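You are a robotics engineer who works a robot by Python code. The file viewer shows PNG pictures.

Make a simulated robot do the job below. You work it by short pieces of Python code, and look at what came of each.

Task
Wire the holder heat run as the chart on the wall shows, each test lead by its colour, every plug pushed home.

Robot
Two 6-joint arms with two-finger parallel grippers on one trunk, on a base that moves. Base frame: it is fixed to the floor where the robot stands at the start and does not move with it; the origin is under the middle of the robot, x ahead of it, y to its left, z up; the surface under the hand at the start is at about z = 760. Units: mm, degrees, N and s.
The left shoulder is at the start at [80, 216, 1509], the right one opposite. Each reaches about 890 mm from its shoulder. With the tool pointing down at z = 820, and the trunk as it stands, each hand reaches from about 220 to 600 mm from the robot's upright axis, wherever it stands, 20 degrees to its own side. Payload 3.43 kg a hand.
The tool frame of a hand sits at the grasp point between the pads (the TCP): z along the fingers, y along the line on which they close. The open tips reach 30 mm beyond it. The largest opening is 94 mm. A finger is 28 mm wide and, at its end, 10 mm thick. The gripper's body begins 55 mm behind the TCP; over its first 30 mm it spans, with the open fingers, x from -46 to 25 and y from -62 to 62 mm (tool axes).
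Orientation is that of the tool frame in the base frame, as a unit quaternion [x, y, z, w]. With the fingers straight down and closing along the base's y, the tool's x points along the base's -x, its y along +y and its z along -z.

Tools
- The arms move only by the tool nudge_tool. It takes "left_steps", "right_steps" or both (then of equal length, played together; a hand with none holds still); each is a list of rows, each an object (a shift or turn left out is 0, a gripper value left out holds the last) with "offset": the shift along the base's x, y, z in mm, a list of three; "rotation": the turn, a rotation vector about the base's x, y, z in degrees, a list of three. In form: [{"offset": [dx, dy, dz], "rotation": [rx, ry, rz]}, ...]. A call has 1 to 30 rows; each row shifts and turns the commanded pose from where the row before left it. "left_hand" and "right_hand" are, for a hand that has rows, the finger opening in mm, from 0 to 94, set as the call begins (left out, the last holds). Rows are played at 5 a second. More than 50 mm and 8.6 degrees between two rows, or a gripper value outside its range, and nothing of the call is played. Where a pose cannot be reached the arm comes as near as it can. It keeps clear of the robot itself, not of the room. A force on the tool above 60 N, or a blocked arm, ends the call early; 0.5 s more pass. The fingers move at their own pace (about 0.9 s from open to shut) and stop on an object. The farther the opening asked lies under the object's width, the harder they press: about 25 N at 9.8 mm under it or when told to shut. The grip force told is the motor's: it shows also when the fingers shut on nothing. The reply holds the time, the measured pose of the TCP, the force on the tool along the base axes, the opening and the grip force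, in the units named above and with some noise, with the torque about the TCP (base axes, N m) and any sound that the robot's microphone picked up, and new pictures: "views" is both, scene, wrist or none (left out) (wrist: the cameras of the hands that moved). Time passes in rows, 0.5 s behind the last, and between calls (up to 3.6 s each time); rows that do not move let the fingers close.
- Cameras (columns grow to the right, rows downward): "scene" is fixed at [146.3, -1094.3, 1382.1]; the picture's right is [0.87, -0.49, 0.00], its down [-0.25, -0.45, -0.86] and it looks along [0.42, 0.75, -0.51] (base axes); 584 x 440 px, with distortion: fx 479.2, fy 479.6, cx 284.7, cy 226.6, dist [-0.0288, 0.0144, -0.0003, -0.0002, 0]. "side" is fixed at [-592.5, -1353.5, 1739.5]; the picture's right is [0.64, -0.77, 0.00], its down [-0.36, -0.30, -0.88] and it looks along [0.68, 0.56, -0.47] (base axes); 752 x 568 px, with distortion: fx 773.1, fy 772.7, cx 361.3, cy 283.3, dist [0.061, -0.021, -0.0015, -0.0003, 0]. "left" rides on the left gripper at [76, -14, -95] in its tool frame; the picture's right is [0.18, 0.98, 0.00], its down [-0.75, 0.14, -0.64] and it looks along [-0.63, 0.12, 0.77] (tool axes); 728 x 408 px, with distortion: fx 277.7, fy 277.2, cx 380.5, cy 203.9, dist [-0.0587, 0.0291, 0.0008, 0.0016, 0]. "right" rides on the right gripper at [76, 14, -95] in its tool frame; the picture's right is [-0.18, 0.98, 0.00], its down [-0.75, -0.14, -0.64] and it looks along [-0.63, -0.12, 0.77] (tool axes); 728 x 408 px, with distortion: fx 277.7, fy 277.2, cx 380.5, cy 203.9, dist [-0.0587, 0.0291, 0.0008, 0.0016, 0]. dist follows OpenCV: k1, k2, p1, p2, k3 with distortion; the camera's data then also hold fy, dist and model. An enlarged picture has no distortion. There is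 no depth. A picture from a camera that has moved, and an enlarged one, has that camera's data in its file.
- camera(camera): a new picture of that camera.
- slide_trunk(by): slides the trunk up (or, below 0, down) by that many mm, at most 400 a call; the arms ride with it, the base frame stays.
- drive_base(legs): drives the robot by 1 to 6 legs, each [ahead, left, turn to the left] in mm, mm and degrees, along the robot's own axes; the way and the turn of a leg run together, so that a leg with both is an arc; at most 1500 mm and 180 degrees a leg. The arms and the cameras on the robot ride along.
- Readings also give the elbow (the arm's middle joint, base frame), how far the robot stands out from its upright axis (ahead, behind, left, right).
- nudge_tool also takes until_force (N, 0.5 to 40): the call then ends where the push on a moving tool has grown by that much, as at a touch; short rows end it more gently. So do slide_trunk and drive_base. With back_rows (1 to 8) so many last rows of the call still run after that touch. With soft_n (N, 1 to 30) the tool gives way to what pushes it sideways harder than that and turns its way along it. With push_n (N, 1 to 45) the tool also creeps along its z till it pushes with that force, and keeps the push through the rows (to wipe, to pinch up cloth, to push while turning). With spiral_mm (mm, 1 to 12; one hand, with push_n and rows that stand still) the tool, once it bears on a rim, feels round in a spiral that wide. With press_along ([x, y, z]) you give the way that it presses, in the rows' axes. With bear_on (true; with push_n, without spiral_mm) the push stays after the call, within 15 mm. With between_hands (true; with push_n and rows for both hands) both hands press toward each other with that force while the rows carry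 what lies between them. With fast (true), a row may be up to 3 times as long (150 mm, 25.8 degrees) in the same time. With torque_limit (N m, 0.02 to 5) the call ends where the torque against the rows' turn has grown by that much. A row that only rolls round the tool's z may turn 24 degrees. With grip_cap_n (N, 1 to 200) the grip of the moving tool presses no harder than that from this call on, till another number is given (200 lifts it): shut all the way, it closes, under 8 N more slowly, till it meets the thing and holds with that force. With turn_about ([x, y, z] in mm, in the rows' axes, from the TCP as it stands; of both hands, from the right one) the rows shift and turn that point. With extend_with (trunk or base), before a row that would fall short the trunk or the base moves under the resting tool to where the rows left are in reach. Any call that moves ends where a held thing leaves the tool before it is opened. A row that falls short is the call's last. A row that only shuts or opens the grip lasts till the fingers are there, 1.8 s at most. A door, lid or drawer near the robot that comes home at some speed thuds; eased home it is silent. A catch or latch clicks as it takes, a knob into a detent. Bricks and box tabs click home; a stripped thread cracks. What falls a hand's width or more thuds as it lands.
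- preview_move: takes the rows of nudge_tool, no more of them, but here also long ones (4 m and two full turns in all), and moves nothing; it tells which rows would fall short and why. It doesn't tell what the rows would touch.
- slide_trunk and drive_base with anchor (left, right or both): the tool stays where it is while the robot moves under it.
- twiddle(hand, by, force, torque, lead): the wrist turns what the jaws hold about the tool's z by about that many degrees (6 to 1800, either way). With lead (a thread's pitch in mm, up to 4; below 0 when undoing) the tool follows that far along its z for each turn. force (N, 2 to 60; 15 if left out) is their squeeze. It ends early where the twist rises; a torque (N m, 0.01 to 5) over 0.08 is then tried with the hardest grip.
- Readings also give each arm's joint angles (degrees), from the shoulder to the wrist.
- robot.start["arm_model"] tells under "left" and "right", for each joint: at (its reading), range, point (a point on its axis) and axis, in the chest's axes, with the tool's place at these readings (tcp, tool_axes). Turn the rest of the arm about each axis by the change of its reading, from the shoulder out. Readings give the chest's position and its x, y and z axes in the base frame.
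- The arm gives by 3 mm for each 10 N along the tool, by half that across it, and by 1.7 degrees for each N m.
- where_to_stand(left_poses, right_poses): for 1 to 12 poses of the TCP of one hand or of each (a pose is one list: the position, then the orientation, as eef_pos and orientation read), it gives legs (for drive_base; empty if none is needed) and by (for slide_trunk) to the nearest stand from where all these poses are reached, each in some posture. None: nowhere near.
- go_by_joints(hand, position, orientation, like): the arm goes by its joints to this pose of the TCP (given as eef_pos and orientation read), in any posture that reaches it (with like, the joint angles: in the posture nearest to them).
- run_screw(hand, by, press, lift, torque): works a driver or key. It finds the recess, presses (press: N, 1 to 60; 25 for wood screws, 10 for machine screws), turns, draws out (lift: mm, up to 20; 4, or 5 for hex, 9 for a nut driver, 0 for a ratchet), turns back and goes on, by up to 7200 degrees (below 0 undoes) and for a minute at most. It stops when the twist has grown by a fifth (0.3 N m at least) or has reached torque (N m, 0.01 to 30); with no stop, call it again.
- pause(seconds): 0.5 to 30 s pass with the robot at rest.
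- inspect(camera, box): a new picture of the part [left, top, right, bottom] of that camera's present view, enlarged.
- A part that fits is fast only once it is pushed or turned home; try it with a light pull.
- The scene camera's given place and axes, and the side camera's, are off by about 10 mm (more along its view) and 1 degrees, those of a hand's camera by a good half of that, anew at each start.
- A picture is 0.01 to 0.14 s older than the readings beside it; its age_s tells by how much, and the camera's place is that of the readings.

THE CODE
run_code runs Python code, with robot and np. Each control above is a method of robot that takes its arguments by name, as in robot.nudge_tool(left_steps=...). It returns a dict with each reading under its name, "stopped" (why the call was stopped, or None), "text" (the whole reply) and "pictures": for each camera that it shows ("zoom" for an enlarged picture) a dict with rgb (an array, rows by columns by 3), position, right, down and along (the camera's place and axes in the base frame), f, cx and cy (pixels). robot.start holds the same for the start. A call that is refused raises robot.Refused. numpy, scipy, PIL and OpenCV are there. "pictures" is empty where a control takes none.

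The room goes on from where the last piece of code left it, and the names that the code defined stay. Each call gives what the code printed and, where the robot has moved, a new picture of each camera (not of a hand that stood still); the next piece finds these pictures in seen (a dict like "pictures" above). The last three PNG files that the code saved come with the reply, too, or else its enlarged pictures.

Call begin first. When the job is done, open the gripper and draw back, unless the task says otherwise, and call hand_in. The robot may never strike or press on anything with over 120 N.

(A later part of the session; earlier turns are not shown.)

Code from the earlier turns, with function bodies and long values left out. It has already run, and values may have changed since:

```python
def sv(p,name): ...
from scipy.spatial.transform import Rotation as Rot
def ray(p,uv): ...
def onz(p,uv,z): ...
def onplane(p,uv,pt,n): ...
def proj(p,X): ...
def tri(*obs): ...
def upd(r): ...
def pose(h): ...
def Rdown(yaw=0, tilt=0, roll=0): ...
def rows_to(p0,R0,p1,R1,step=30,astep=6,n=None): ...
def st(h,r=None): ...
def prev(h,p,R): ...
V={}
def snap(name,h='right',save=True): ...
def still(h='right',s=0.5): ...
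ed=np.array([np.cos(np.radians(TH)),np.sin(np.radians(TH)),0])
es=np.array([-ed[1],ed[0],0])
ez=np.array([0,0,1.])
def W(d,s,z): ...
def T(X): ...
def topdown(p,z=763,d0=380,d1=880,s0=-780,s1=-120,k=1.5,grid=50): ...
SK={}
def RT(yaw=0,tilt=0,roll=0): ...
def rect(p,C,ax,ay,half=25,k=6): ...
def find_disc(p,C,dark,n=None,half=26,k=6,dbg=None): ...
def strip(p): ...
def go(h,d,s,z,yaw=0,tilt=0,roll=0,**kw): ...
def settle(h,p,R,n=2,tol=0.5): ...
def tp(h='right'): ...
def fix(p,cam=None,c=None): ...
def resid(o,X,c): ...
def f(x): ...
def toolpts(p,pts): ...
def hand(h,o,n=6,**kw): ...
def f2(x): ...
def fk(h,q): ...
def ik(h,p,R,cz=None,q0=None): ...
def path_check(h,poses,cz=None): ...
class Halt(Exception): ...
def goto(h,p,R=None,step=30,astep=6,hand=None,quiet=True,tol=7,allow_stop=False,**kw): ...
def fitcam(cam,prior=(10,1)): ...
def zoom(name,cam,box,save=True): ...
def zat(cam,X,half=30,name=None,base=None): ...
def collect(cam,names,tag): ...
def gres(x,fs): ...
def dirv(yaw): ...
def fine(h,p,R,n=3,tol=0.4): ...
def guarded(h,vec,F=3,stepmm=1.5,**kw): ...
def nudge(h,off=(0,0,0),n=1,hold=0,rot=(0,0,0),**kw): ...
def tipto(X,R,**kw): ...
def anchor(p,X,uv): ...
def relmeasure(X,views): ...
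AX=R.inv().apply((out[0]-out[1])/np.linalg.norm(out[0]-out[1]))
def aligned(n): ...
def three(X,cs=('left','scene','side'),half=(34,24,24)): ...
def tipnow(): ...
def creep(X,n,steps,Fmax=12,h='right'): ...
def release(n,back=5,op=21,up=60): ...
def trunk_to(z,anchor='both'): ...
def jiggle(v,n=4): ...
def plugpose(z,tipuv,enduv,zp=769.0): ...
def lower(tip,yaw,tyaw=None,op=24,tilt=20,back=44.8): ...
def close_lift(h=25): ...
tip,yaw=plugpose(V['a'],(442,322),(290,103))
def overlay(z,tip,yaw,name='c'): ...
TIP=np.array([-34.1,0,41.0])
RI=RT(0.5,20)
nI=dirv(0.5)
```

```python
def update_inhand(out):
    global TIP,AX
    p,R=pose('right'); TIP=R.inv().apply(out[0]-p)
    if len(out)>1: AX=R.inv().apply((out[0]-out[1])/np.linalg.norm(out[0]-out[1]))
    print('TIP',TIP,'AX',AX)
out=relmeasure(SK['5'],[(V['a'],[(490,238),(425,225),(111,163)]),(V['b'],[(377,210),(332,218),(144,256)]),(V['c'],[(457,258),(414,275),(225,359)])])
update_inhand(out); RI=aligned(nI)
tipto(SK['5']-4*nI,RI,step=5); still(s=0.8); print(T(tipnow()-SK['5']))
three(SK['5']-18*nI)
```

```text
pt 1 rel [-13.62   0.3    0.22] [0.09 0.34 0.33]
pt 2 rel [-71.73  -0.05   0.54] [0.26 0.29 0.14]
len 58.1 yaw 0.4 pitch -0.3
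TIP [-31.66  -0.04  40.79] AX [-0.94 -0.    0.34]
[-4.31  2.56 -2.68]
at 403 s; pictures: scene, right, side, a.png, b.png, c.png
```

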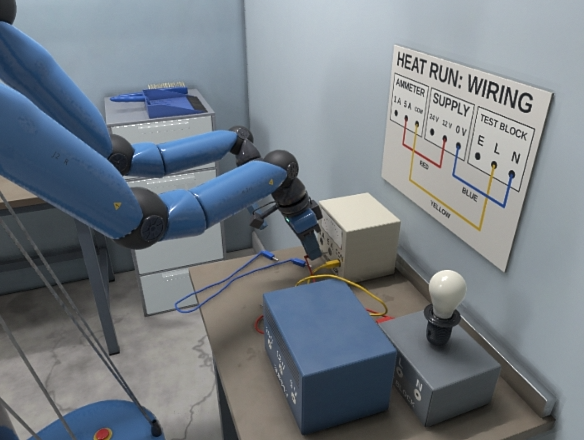

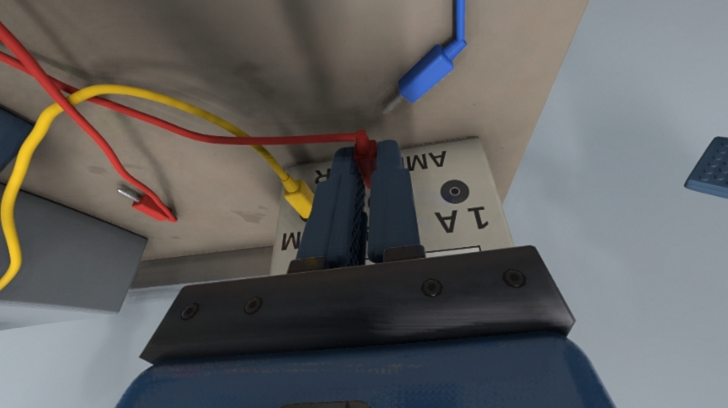

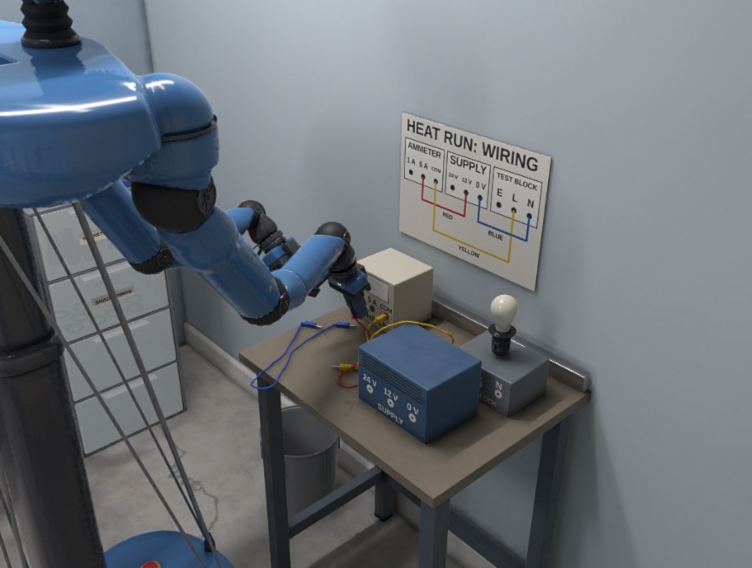

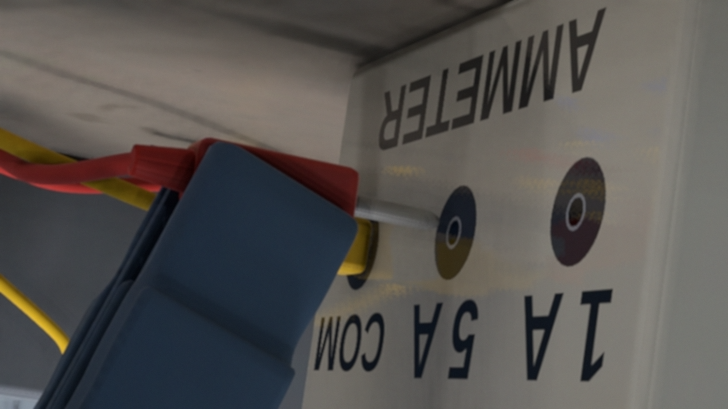

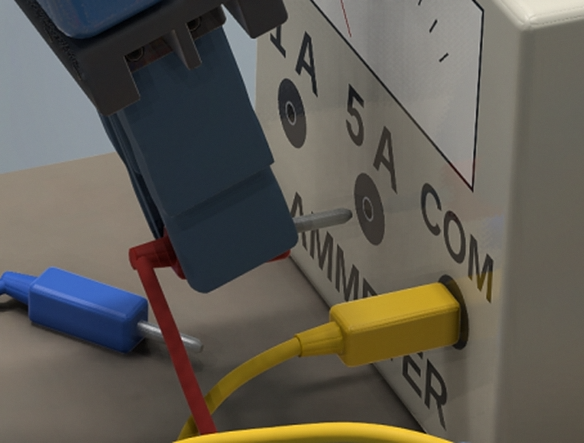

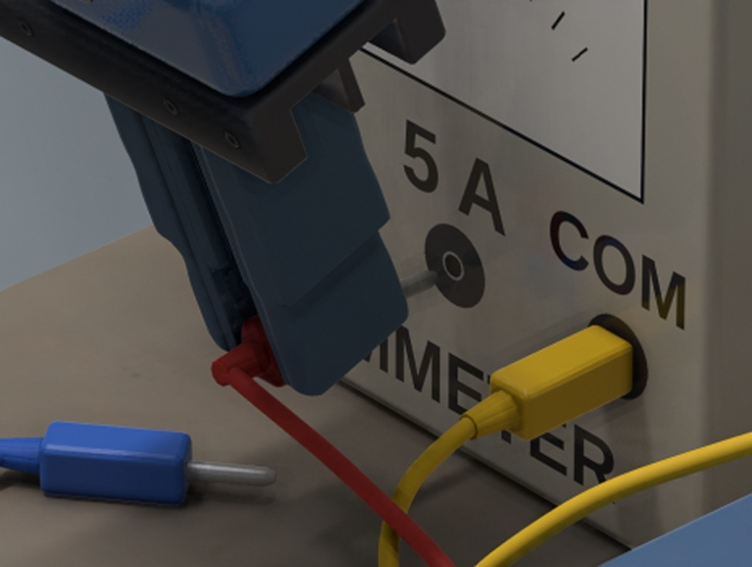

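```python
out=relmeasure(SK['5'],[(V['a'],[(454,233),(438,222)]),(V['b'],[(369,209),(352,215)]),(V['c'],[(454,265),(437,276)])])
for i in range(4):
    still(s=0.5); print(T(tipnow()-SK['5']))
```

```text
pt 1 rel [-4.01  0.79 -1.34] [0.09 0.14 0.09]
[-4.31  2.56 -2.68]
[-4.31  2.56 -2.68]
[-4.31  2.56 -2.68]
[-4.31  2.56 -2.68]
at 405 s; pictures: scene, side
```

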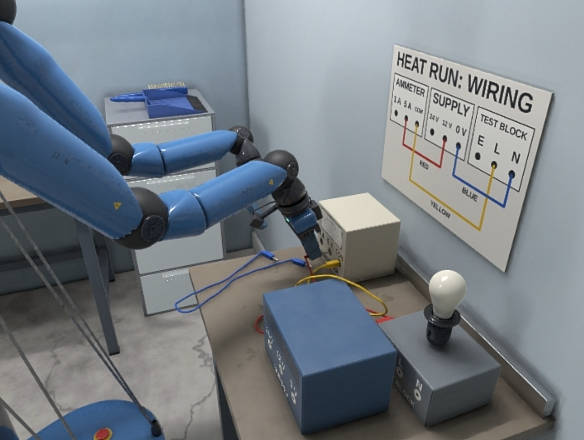

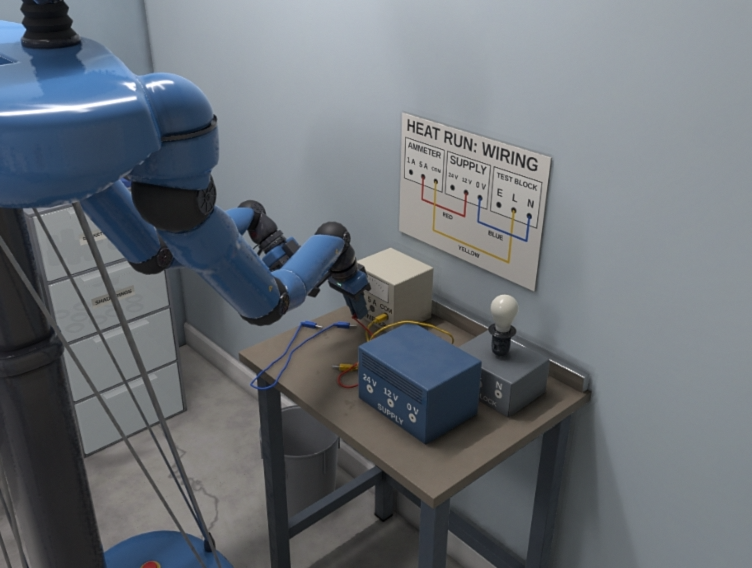

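```python
def corr(out,X,n,stand):
    nudge('right',(X-stand*n)-out[0],n=2,hold=3)
def push_home(X,n,steps,Fmax=15,h='right'):
    tot=0;snapped=False
    for s_ in steps:
        k=max(1,int(np.ceil(abs(s_)/0.7)))
        r=upd(robot.nudge_tool(right_steps=[{'offset':(n*s_/k).tolist()}]*k+[{}]*3,until_force=Fmax)); tot+=s_
        hd=[l for l in r['text'].split('\n') if 'heard' in l]; stp=r['stopped']
        if stp: r=still(s=0.6)
        F=T(r.get(h+'_mean force',r[h+'_force'])); print('cmd %.1f'%tot,'tip',T(tipnow()-X),'F',F,hd,stp or '')
        if hd: snapped=True
        if np.linalg.norm(F)>Fmax or stp: break
    return snapped
corr(out,SK['5'],nI,3)
push_home(SK['5'],nI,[3,2,2,2],7)
three(SK['5']-18*nI)
```

```text
cmd 3.0 tip [ 0.07 -0.56 -0.28] F [0.08 0.36 0.31] [] 
cmd 5.0 tip [1.89 0.66 0.22] F [ 0.3   0.35 -0.11] [] 
cmd 7.0 tip [ 4.5  -0.43  0.33] F [-1.18  0.99 -1.48] [] 
cmd 9.0 tip [4.78 0.06 0.1 ] F [-2.53  2.84 -1.23] []
at 412 s; pictures: scene, right, side, a.png, b.png, c.png
```

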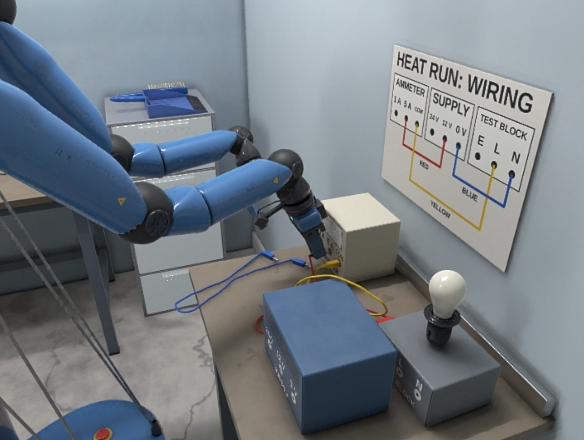

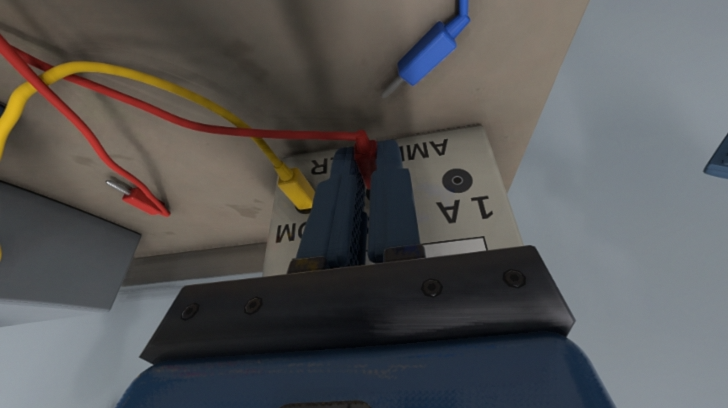

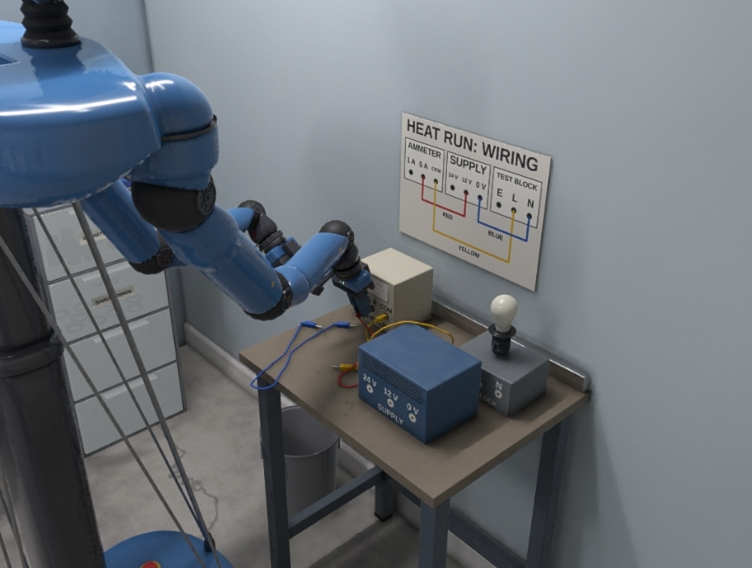

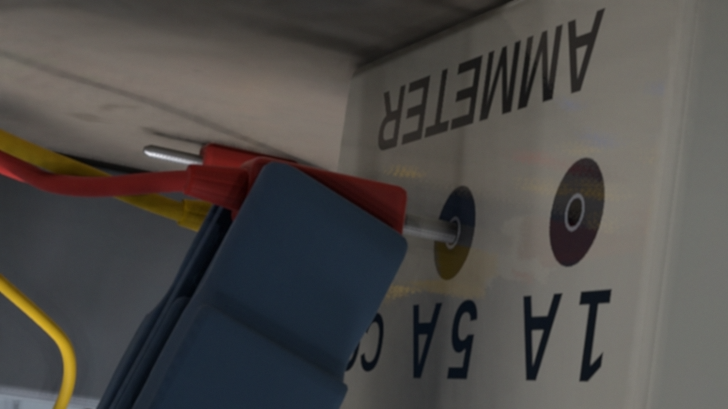

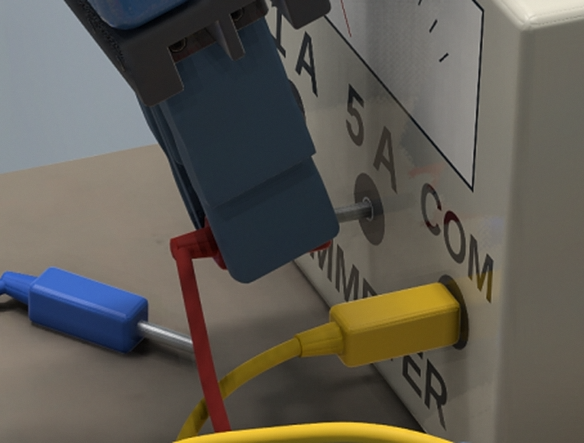

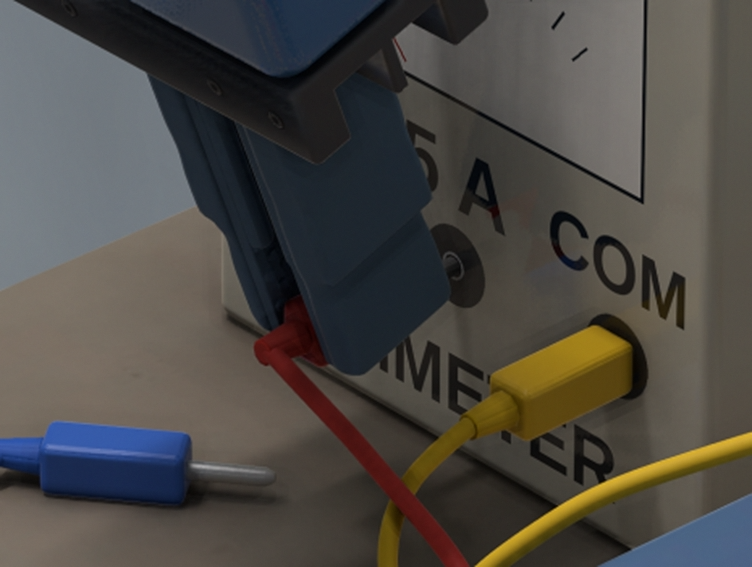

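```python
nudge('right',0.5*es-0.3*ez,hold=1)
push_home(SK['5'],nI,[2,2,2],9)
hand('right',17,n=4); nudge('right',-3.5*nI,n=3,hold=2); hand('right',0,n=6); st('right')
zat('left',SK['5']-18*nI,34,'d')
sn=push_home(SK['5'],nI,[2,2,2,2,1.5,1.5,1.5,1.5,1.5],15); print(sn)
zat('left',SK['5']-18*nI,34,'a'); zat('scene',SK['5']-18*nI,24,'b')
```

```text
cmd 2.0 tip [ 7.29 -1.19  0.1 ] F [-2.89  1.18 -1.41] [] 
cmd 4.0 tip [ 9.16 -0.03 -1.08] F [-2.66  0.6  -2.04] [] 
cmd 6.0 tip [11.16 -1.32 -0.29] F [-4.13  1.08 -0.72] [] 
right pos [627.9, -353.4, 833.5] F [-0.8, 2.8, 1.0] open 11.1 g 25.0 J [-26.3, 33.8, 0.0, 58.2, -9.2, -74.4, 26.8] stop None
cmd 2.0 tip [ 8.56 -0.14 -0.43] F [-3.93  1.58 -0.31] [] 
cmd 4.0 tip [10.23 -0.69 -0.92] F [-7.43  1.88 -0.09] [] 
cmd 6.0 tip [11.38  0.77 -0.72] F [-8.74 -0.46  0.97] [] 
cmd 8.0 tip [12.86 -1.08 -1.23] F [-10.71  -0.05   2.3 ] [] 
cmd 9.5 tip [15.04 -0.39 -1.25] F [-8.88 -0.78  2.2 ] ['heard: snap'] 
cmd 11.0 tip [16.41 -0.46  0.27] F [-11.39  -0.36   2.2 ] [] 
cmd 12.5 tip [16.44 -0.3   0.36] F [-13.38  -0.16   1.09] [] 
cmd 14.0 tip [16.39 -0.4   0.21] F [-17.1    0.73   1.52] [] 
True
at 433 s; pictures: scene, right, side, d.png, a.png, b.png
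```

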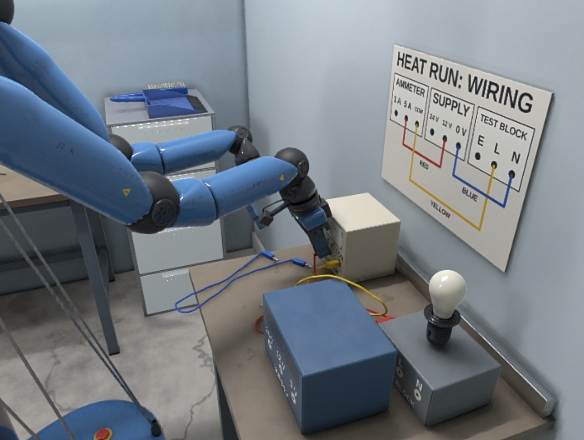

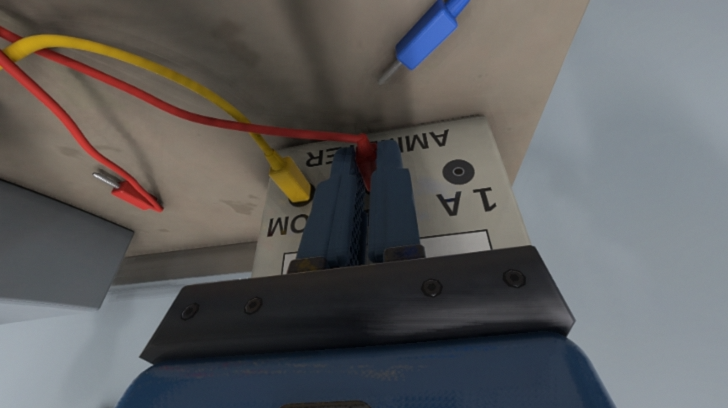

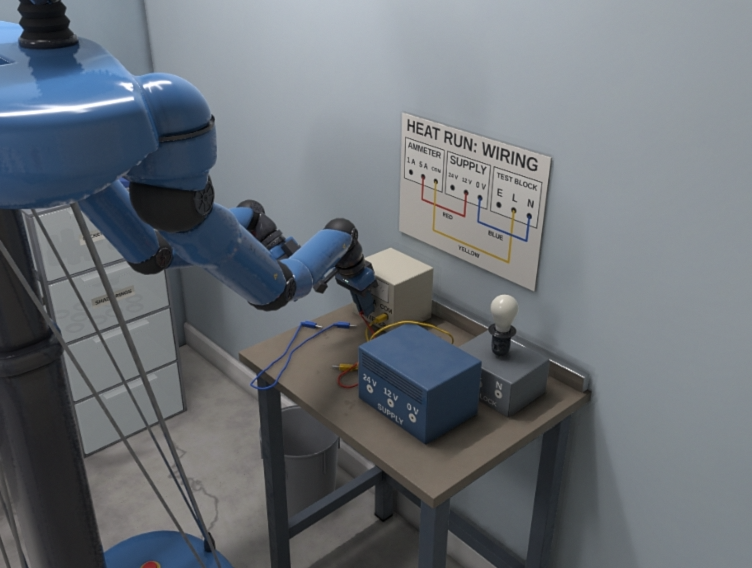

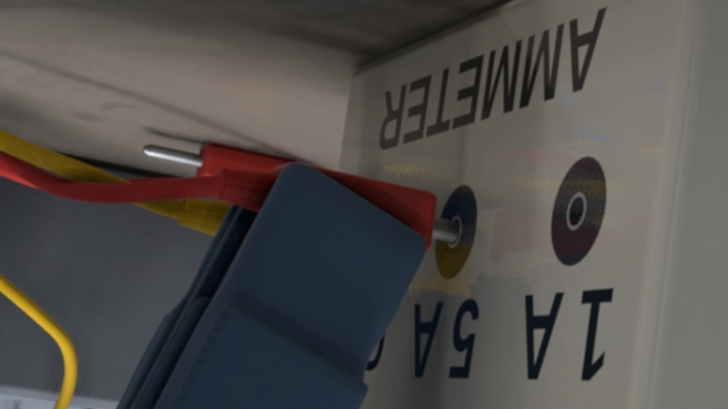

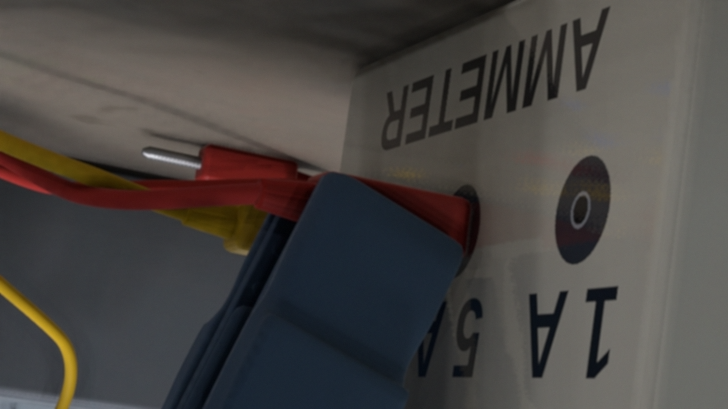

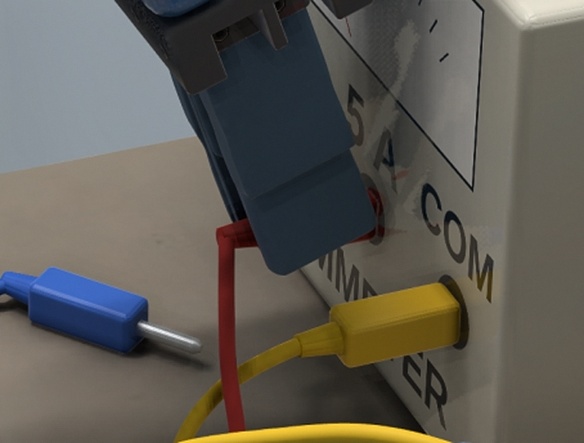

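```python
release(nI,7)
go('right',600,-260,930,0,20,0)
three((SK['5']+SK['COM'])/2-18*nI,half=(34,30,30))
```

```text
F before opening [-4.49 -0.12  0.07]
right T [ 663.85 -243.2   892.3 ] F [0.16 0.23 0.3 ] open 21.1 chest z 1332.2
at 441 s; pictures: scene, right, side, a.png, b.png, c.png
```

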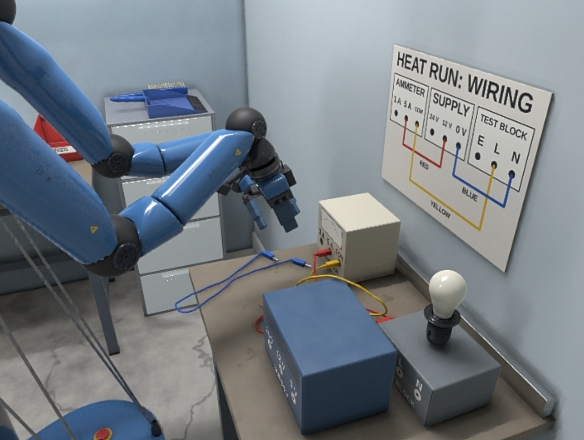

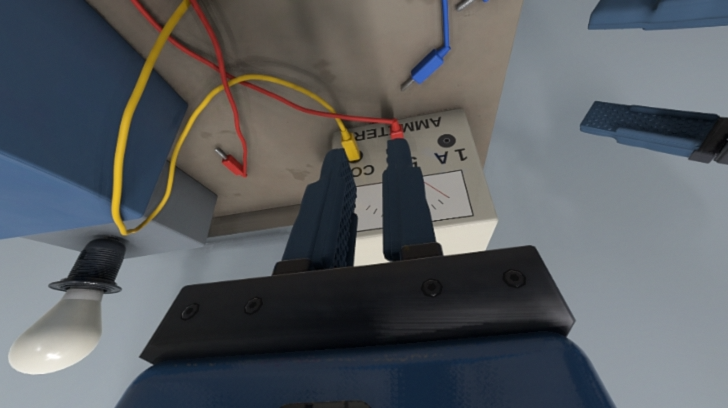

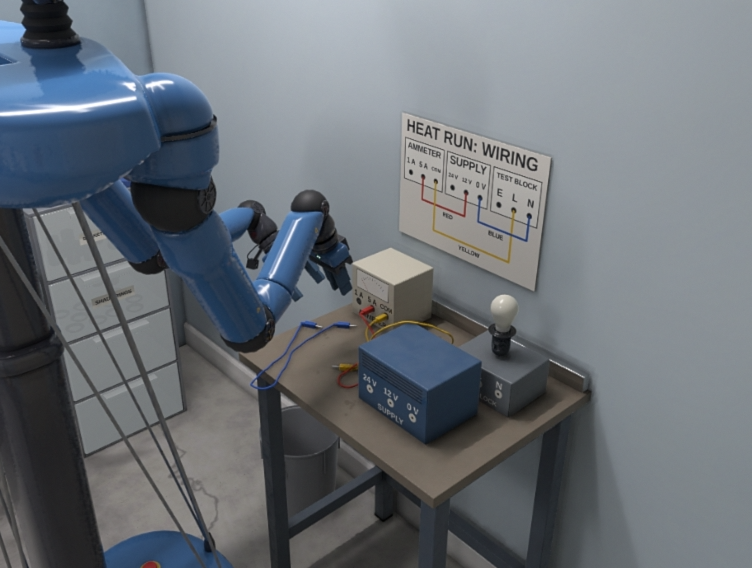

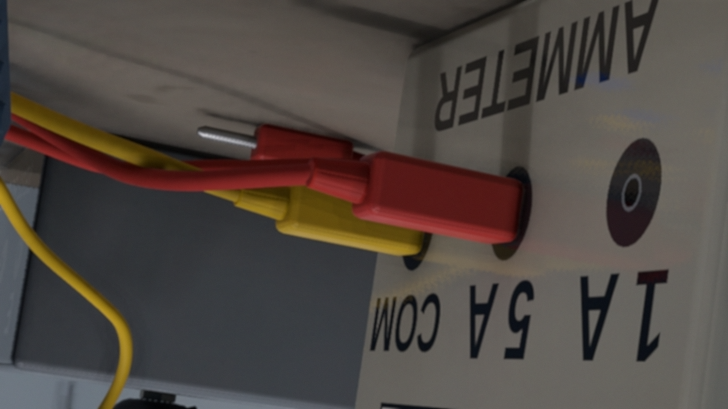

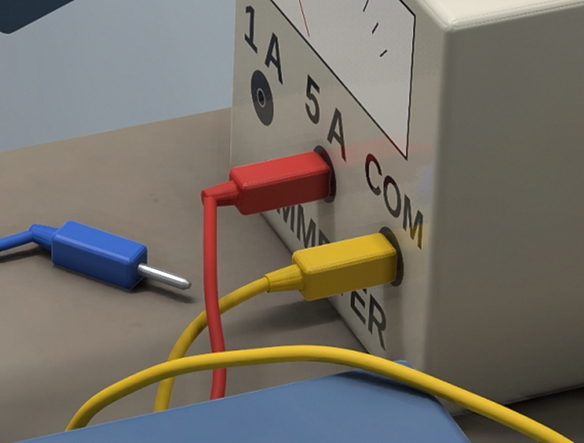

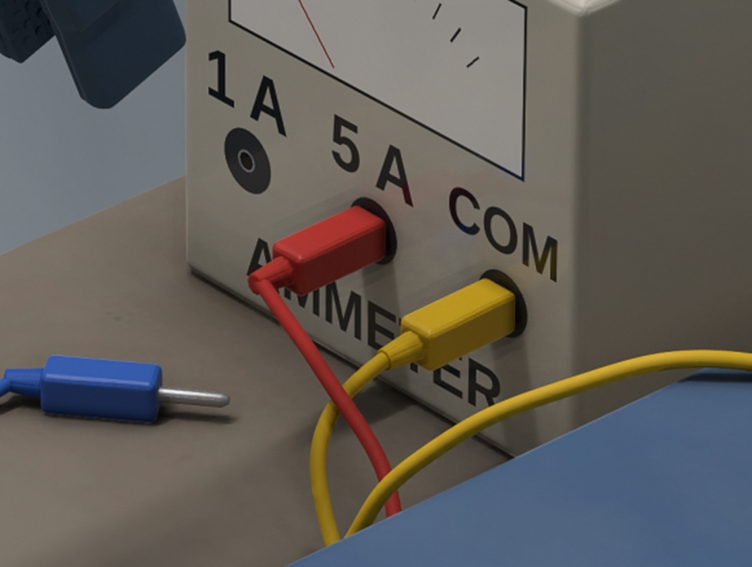

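```python
def fine(h,p,R,n=1,tol=2.0):
    still(s=0.6); p0,R0=pose(h)
    if np.linalg.norm(p0-p)>tol+1.5 or np.degrees((R*R0.inv()).magnitude())>1: goto(h,p,R); still(s=0.6)
go('left',540,80,900,-25,40,0)
trunk_to(1420)
path=[(560,-330,985,0,20,0),(530,-540,985,15,20,0),(540,-700,970,60,20,0),(569,-700,900,90,25,0),(569,-680,805,90,25,0),(569,-630,805,90,25,0)]
path_check('right',path)
for a in path[:4]: go('right',*a,hand=70)
go('right',*path[4],step=15,until_force=6); tp()
```

```text
chest 1420.5
right T [ 601.18 -256.43  928.4 ] F [-0.03 -0.41 -0.3 ] open 21.1 chest z 1420.5
left T [540.64  82.92 899.  ] F [ 0.99  0.17 -0.4 ] open 94.0 chest z 1420.5
(560, -330, 985, 0, 20, 0) [-23  11   0 105  -8 -97  20] err 0.0 margin 18 elbow [ 212. -446. 1072.] wrist [ 490. -330. 1178.]
(530, -540, 985, 15, 20, 0) [  12    3    0  115    9 -100  -24] err 0.0 margin 15 elbow [ 171. -498. 1061.] wrist [ 462. -558. 1178.]
(540, -700, 970, 60, 20, 0) [  35   21    0   88   21 -109  -88] err 0.0 margin 6 elbow [ 249. -581. 1095.] wrist [ 505. -761. 1163.]
(569, -700, 900, 90, 25, 0) [  34   33    0   54   21 -101 -122] err 0.0 margin 14 elbow [ 306. -613. 1137.] wrist [ 569. -787. 1086.]
(569, -680, 805, 90, 25, 0) [  32   45    0   12   22  -73 -131] err 0.7 margin 10 elbow [ 357. -635. 1192.] wrist [ 568. -766.  991.]
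(569, -630, 805, 90, 25, 0) [  27   49    0    2   25  -67 -130] err 11.1 margin 0 elbow [ 381. -622. 1212.] wrist [ 580. -724.  983.]
right T [ 566.42 -681.69  803.9 ] F [0.31 0.56 0.6 ] open 69.8 chest z 1420.1
at 457 s; pictures: scene, right, left, side
```

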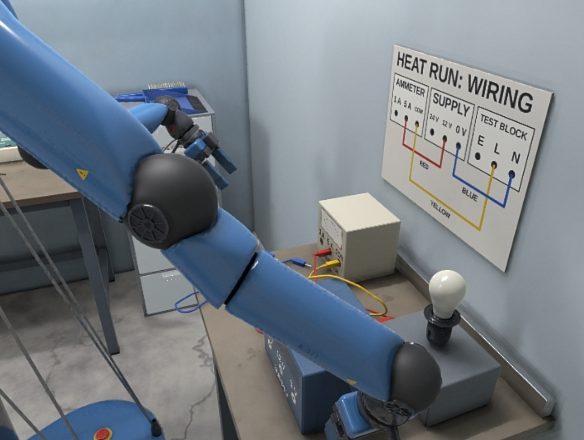

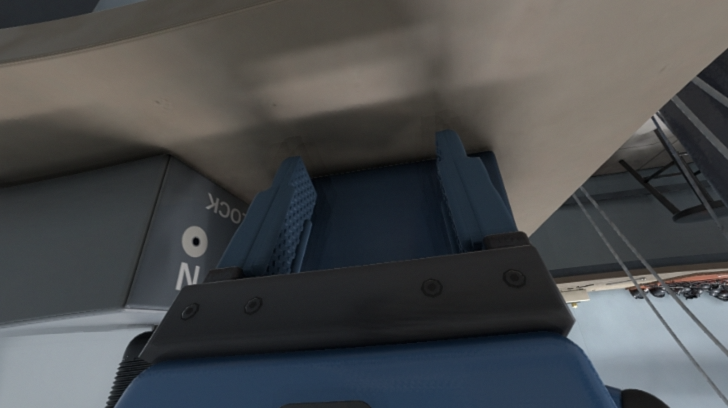

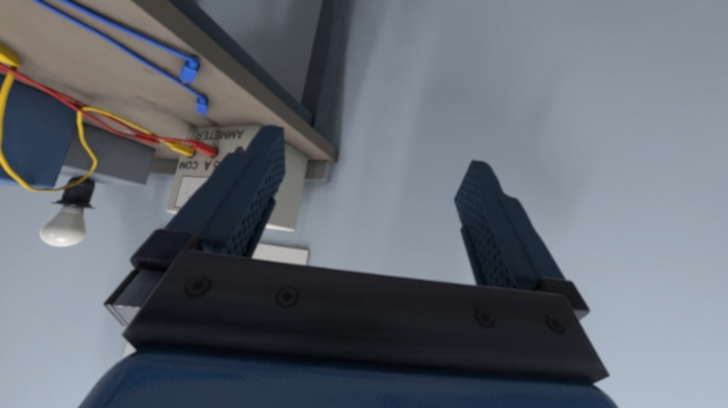

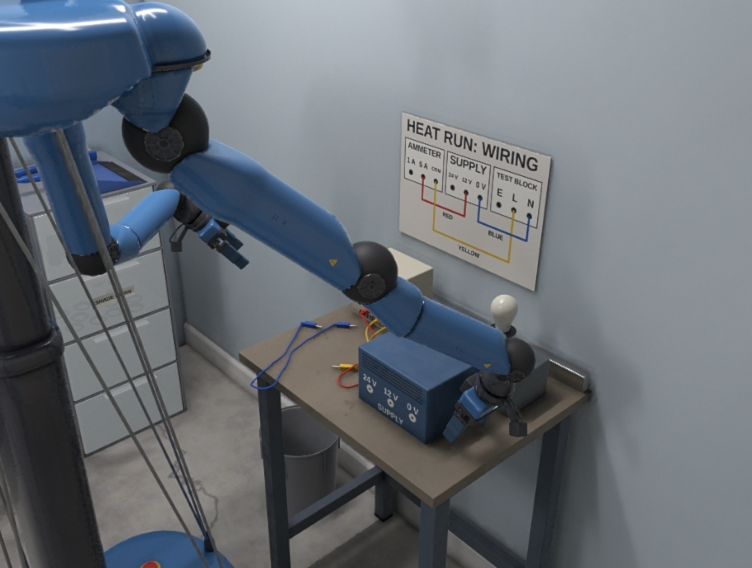

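```python
trunk_to(1330)
guarded('right',es*22,F=3,stepmm=0.9)
def shove(n,steps,Fmax=30):
    for s_ in steps:
        k=max(1,int(np.ceil(abs(s_)/1.5)))
        r=upd(robot.nudge_tool(right_steps=[{'offset':(n*s_/k).tolist()}]*k+[{}]*3,until_force=Fmax))
        hd=[l for l in r['text'].split('\n') if 'heard' in l]; stp=r['stopped']
        if stp: r=still(s=0.6)
        F=T(r.get('right_mean force',r['right_force'])); print('pos',T(pose('right')[0]),'F',F,'tq',T(r['right_wrist_torque']),hd,stp or '')
        if np.linalg.norm(F)>Fmax or stp: return False
    return True
shove(es,[2,2,2,2,2,2,2],25)
```

```text
chest 1329.9
right T [ 567.65 -681.17  804.1 ] F [-0.1  -0.02  0.  ] open 69.8 chest z 1329.9
left T [541.99  81.53 898.6 ] F [-0.18  0.48 -0.6 ] open 94.0 chest z 1329.9
guarded: stopped in row 17 (right hand): the force on the tool changed by as much as was asked; the commanded pose now lies on the row's line, as far along as the tool got
right T [ 566.99 -668.91  804.1 ] F [-0.49 -0.08  0.  ] open 69.8 chest z 1329.9
pos [ 567.27 -668.76  804.3 ] F [ 0.1  -4.96 -0.02] tq [-0.12  0.02 -0.02] [] 
pos [ 567.26 -668.66  804.1 ] F [ 0.12 -9.44 -0.11] tq [-0.19  0.03 -0.02] [] 
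pos [ 567.55 -668.61  804.2 ] F [ -0.08 -13.62   0.02] tq [-0.33  0.01 -0.01] [] 
pos [ 567.54 -668.51  804.3 ] F [ -0.04 -16.41  -0.4 ] tq [-0.38 -0.02  0.03] [] 
pos [ 567.01 -668.4   804.3 ] F [ -0.59 -22.65   0.31] tq [-0.51 -0.02  0.07] [] 
pos [ 566.99 -668.3   804.4 ] F [ -0.56 -25.46   0.52] tq [-0.56  0.02  0.07] []
at 471 s; pictures: scene, right, left, side
```

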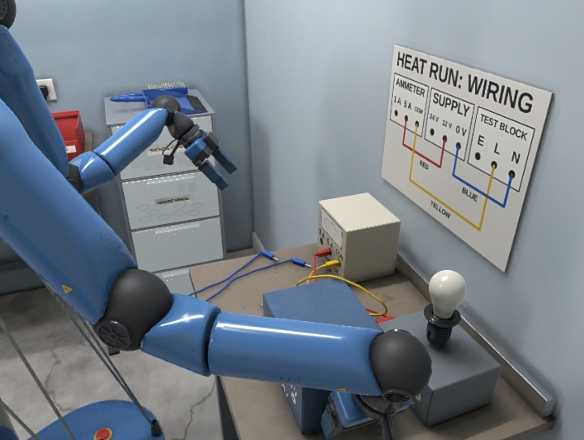

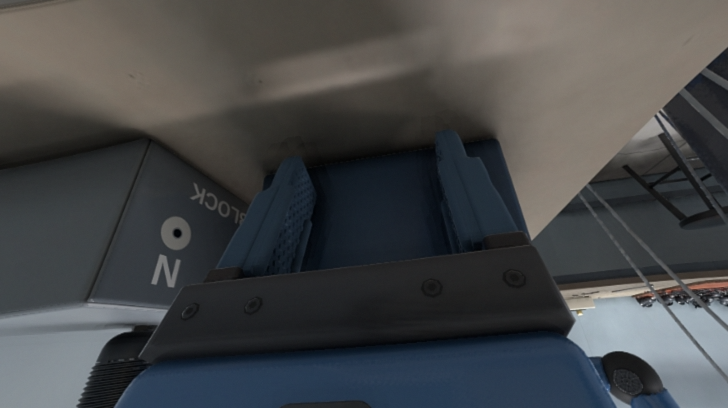

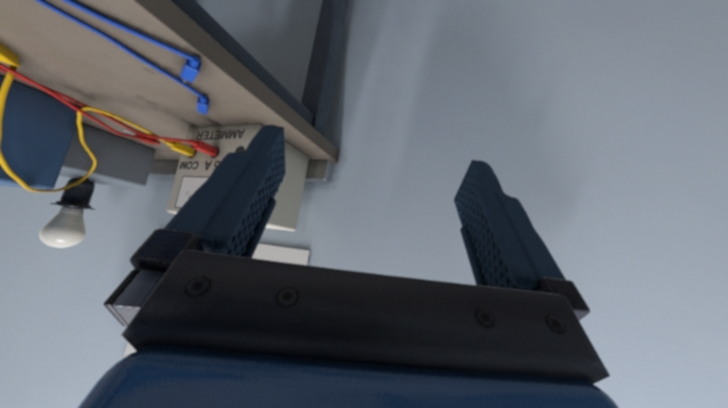

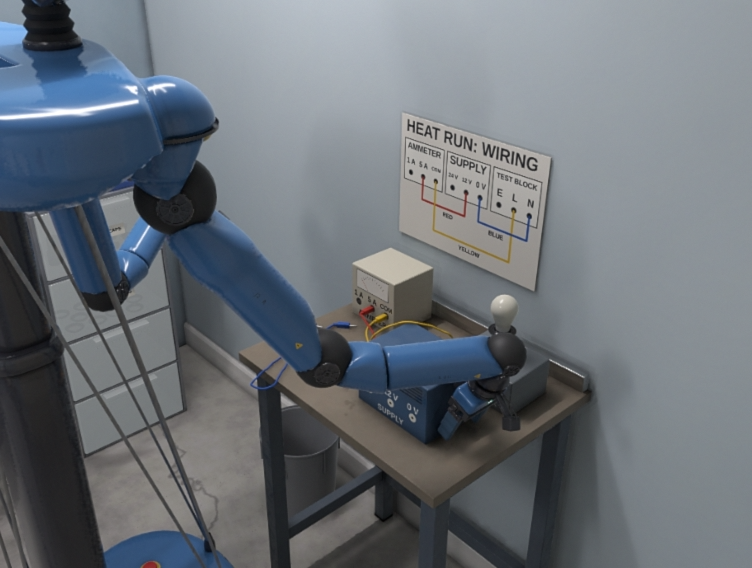

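```python
nudge('right',-es*25,n=6,hold=2); tp()
go('right',569,-705,900,90,25,0,step=15)
go('right',600,-730,900,20,25,0,hand=70); still(s=1)
z=zoom('a','right',[250,40,560,260])
res=collect('right',['N','L'],'n1')
snap('t1',save=False)
zat('scene',W(740,-640,830),75,'b')
```

```text
right T [ 567.49 -679.07  802.9 ] F [-0.03  0.2   0.5 ] open 69.8 chest z 1330.9
Traceback (most recent call last):
  File "code74", line 3, in <module>
    go('right',569,-705,900,90,25,0,step=15)
    ~~^^^^^^^^^^^^^^^^^^^^^^^^^^^^^^^^^^^^^^
  File "code11", line 3, in go
    return goto(h,W(d,s,z),RT(yaw,tilt,roll),**kw)
  File "code18", line 35, in goto
    if 'every row is in reach' not in pv: raise Halt(pv)
                                          ^^^^^^^^^^^^^^
Halt: right hand would fall short: row 7 (row 7: joint 5 at its end (1 is at the shoulder); short by 8.0 mm and 0.0 degrees; the last pose is in reach with the trunk moved by 50.0 mm; with extend_with the robot looks for a place from which the rows are in reach)
at 473 s; pictures: scene, right, side
```

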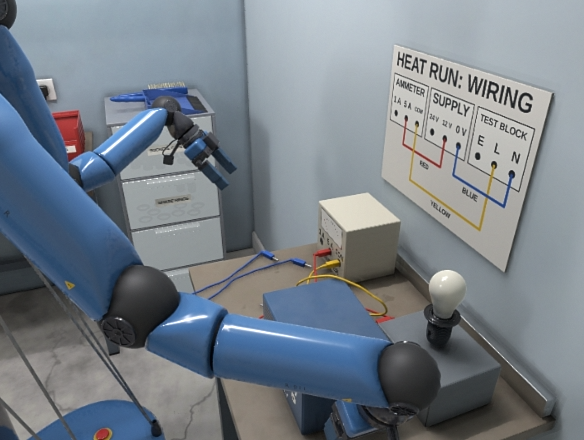

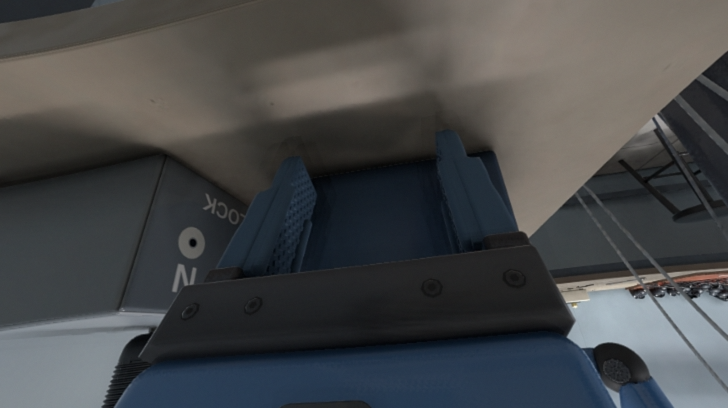

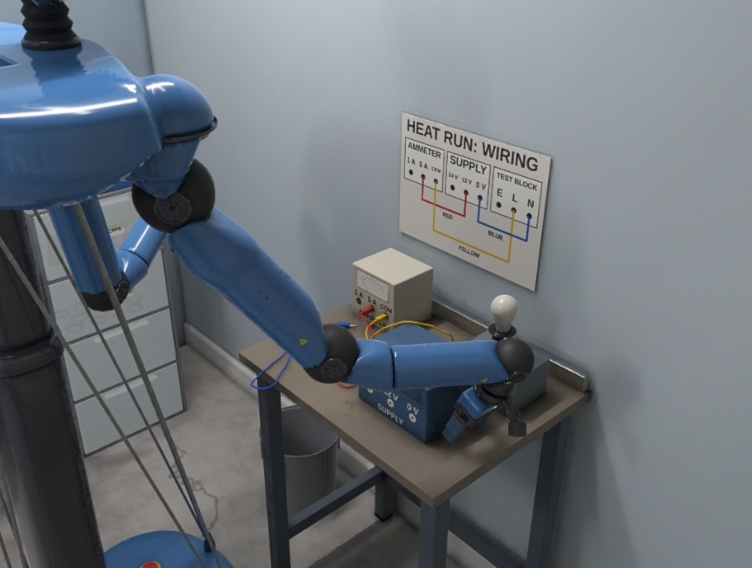

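```python
go('right',575,-745,840,80,20,0,step=15)
go('right',590,-750,870,15,25,0,step=15); still(s=1)
z=zoom('a','right',[290,40,600,260])
res=collect('right',['N','L'],'n1')
snap('t1',save=False)
zat('side',W(740,-640,830),65,'b')
```

```text
right n1
at 478 s; pictures: scene, right, side, a.png, b.png
```

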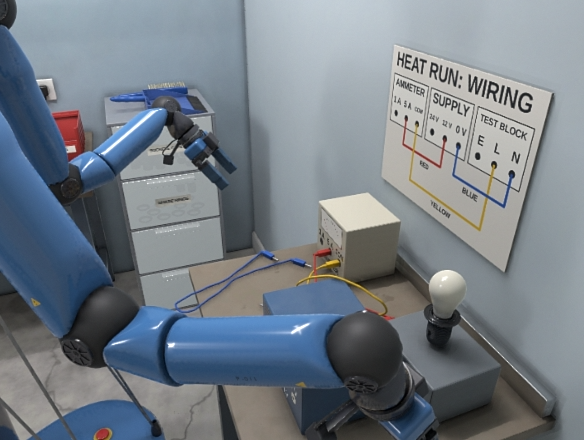

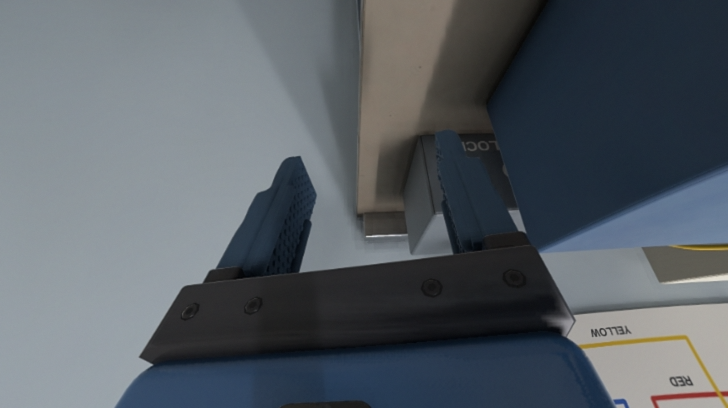

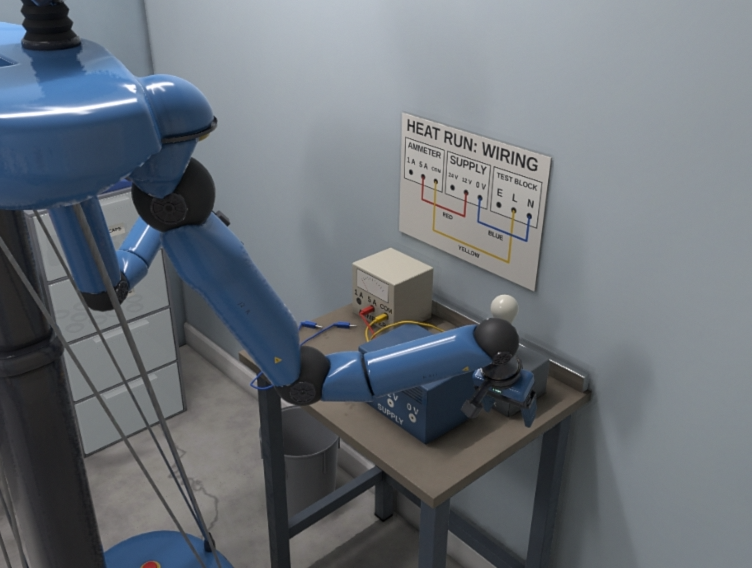

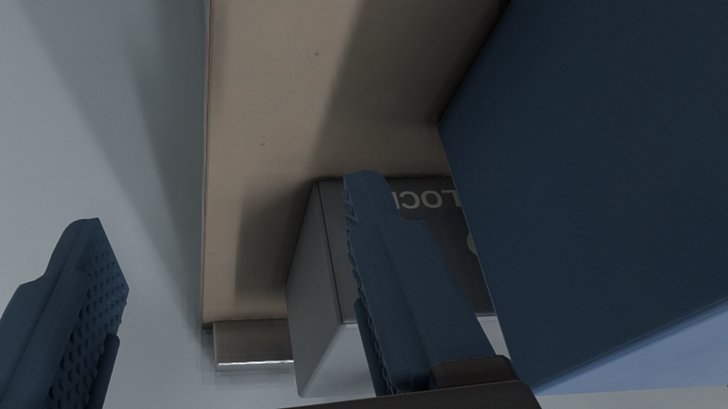

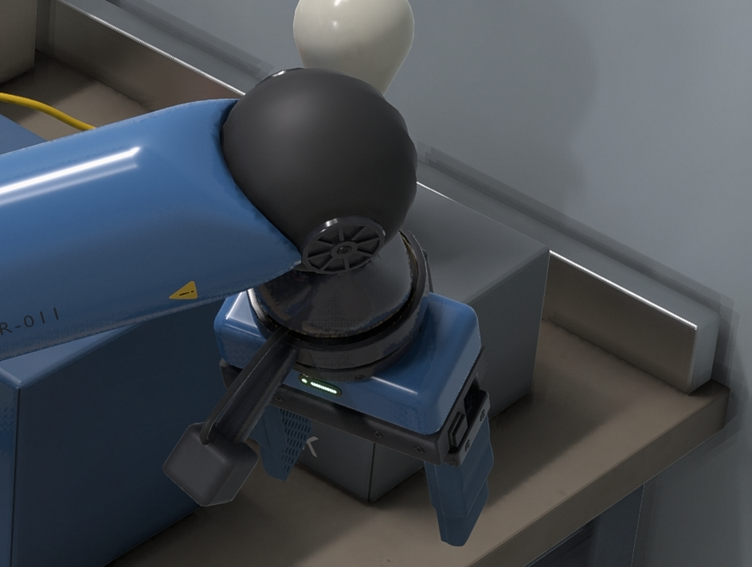

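```python
def boxpts(x,y,z,k=8):
    g=[np.linspace(a,b,max(2,int(abs(b-a)/k)+1)) for a,b in(x,y,z)]
    return np.stack(np.meshgrid(*g),-1).reshape(-1,3)
def handpts(op,side=1):
    P={}
    P['tips']=np.vstack([boxpts((-14,14),(sg*op/2,sg*(op/2+10)),(30,10),4) for sg in(-1,1)])
    P['fing']=np.vstack([boxpts((-14,14),(sg*op/2,sg*(op/2+17)),(10,-55),5) for sg in(-1,1)])
    w=max(52,op/2+17)
    P['rail']=boxpts((-27,27),(-w,w),(-55,-105),6)
    P['block']=boxpts((-46,-25),(-20,20),(-60,-110),6)
    a=np.linspace(0,2*np.pi,20); P['wrist']=np.vstack([np.stack([r*np.cos(a),r*np.sin(a),0*a+z],1) for z,r in[(-110,37),(-130,37),(-150,38),(-170,42),(-190,48),(-205,50),(-230,42)]])
    P['cam']=np.vstack([boxpts((66,102),(side*-1,side*29),(-92,-128),6),boxpts((30,70),(0,side*18),(-105,-122),6)])
    return P
OBJ={'supply':dict(c=[569.5,-542.5,825],h=[75,99.5,65],yaw=-0.2),'block':dict(c=[737,-610,801],h=[60,79,42],yaw=0),'amm':dict(c=[775,-243,833],h=[62,80,74],yaw=0.5),
     'rail':dict(c=[866,-440,780],h=[10,305,22],yaw=0),'wall':dict(c=[975,-440,1000],h=[100,2000,1000],yaw=0),'table':dict(c=[642,-443,745],h=[234,302,15],yaw=0)}
def clear(p,R,op=11,side=1,show=25,ret=False):
    out=[]
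    for nm,P in handpts(op,side).items():
        Q=T(p+R.apply(P))
        for on,o in OBJ.items():
            L=Rot.from_euler('z',-o['yaw'],degrees=True).apply(Q-o['c']); q=np.abs(L)-o['h']
            dist=(np.linalg.norm(np.maximum(q,0),axis=1)+np.minimum(q.max(1),0)).min(); out.append((dist,nm,on))
        c=np.array(OBJ['block']['c'][:2])
        dist=min((np.linalg.norm(Q-[c[0]+3,c[1]+2,z],axis=1)-r).min() for z,r in[(960,32),(935,24),(900,29),(880,22),(860,22)]); out.append((dist,nm,'BULB'))
    out.sort()
    if ret: return out
    print(T(p),' '.join('%s/%s %.0f'%(a,b,d) for d,a,b in out if d<show))
def at(X,R,tpnt): return np.array(X)-R.apply(tpnt)
Rp=RT(0,30,25); FC=[-14,0,30]
for X in [W(650,-700,830),W(665,-676,790),W(677,-676,790),W(690,-676,790)]: clear(at(X,Rp,FC),Rp,0)
print(ik('right',at(W(677,-676,790),Rp,FC),Rp)[:3])
```

```text
[ 622.88 -708.02  847.2 ] 
[ 637.88 -684.02  807.2 ] rail/supply 9 tips/block 12 tips/table 13 tips/supply 19 fing/supply 20 fing/block 22
[ 649.88 -684.02  807.2 ] tips/block -0 rail/supply 9 fing/block 10 tips/table 13 fing/supply 20 tips/supply 21
[ 662.88 -684.02  807.2 ] tips/block -13 fing/block -3 rail/supply 9 tips/table 13 fing/supply 23
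(array([ 32.08,  26.61,   0.  ,  60.04,  36.77, -73.99, -31.62]), np.float64(6.130540459529161e-13), np.float64(41.00563146793861))
at 478 s; pictures: none, as the robot has not moved
```

```python
Rp=RT(0,30,30)
goto('right',at(W(640,-720,825),Rp,FC),Rp,hand=0,step=15)
goto('right',at(W(664,-677,790),Rp,FC),Rp,step=8,until_force=5); clear(*pose('right'),0)
guarded('right',ed*18,F=2.5,stepmm=0.8)
shove(ed,[2,2,2,2,2,2],20)
zat('side',W(740,-640,830),65,'b')
```

```text
[ 638.56 -685.51  804.6 ] tips/table 11 tips/block 11 rail/supply 15 tips/supply 18 fing/supply 21 fing/block 21 fing/table 23
guarded: stopped in row 16 (right hand): the force on the tool changed by as much as was asked; the commanded pose now lies on the row's line, as far along as the tool got
right T [ 649.48 -684.68  806.3 ] F [-0.53  0.72 -0.1 ] open 0.1 chest z 1330.9
pos [ 649.56 -685.17  806.4 ] F [-4.32  0.14  0.03] tq [0.01 0.03 0.01] [] 
pos [ 649.59 -685.37  804.7 ] F [-8.85 -0.15 -0.09] tq [0.04 0.11 0.1 ] [] 
pos [ 650.05 -685.09  804.6 ] F [-10.82  -0.09   0.13] tq [0.01 0.14 0.11] [] 
pos [ 651.68 -685.72  803.3 ] F [-10.52  -1.01   0.18] tq [0.02 0.14 0.11] [] 
pos [ 655.89 -686.02  804.7 ] F [-10.27  -1.12   0.27] tq [-0.    0.18  0.07] [] 
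pos [ 655.53 -686.29  805.2 ] F [-10.71  -1.24   0.02] tq [0.03 0.19 0.15] []
at 494 s; pictures: scene, right, side, b.png
```

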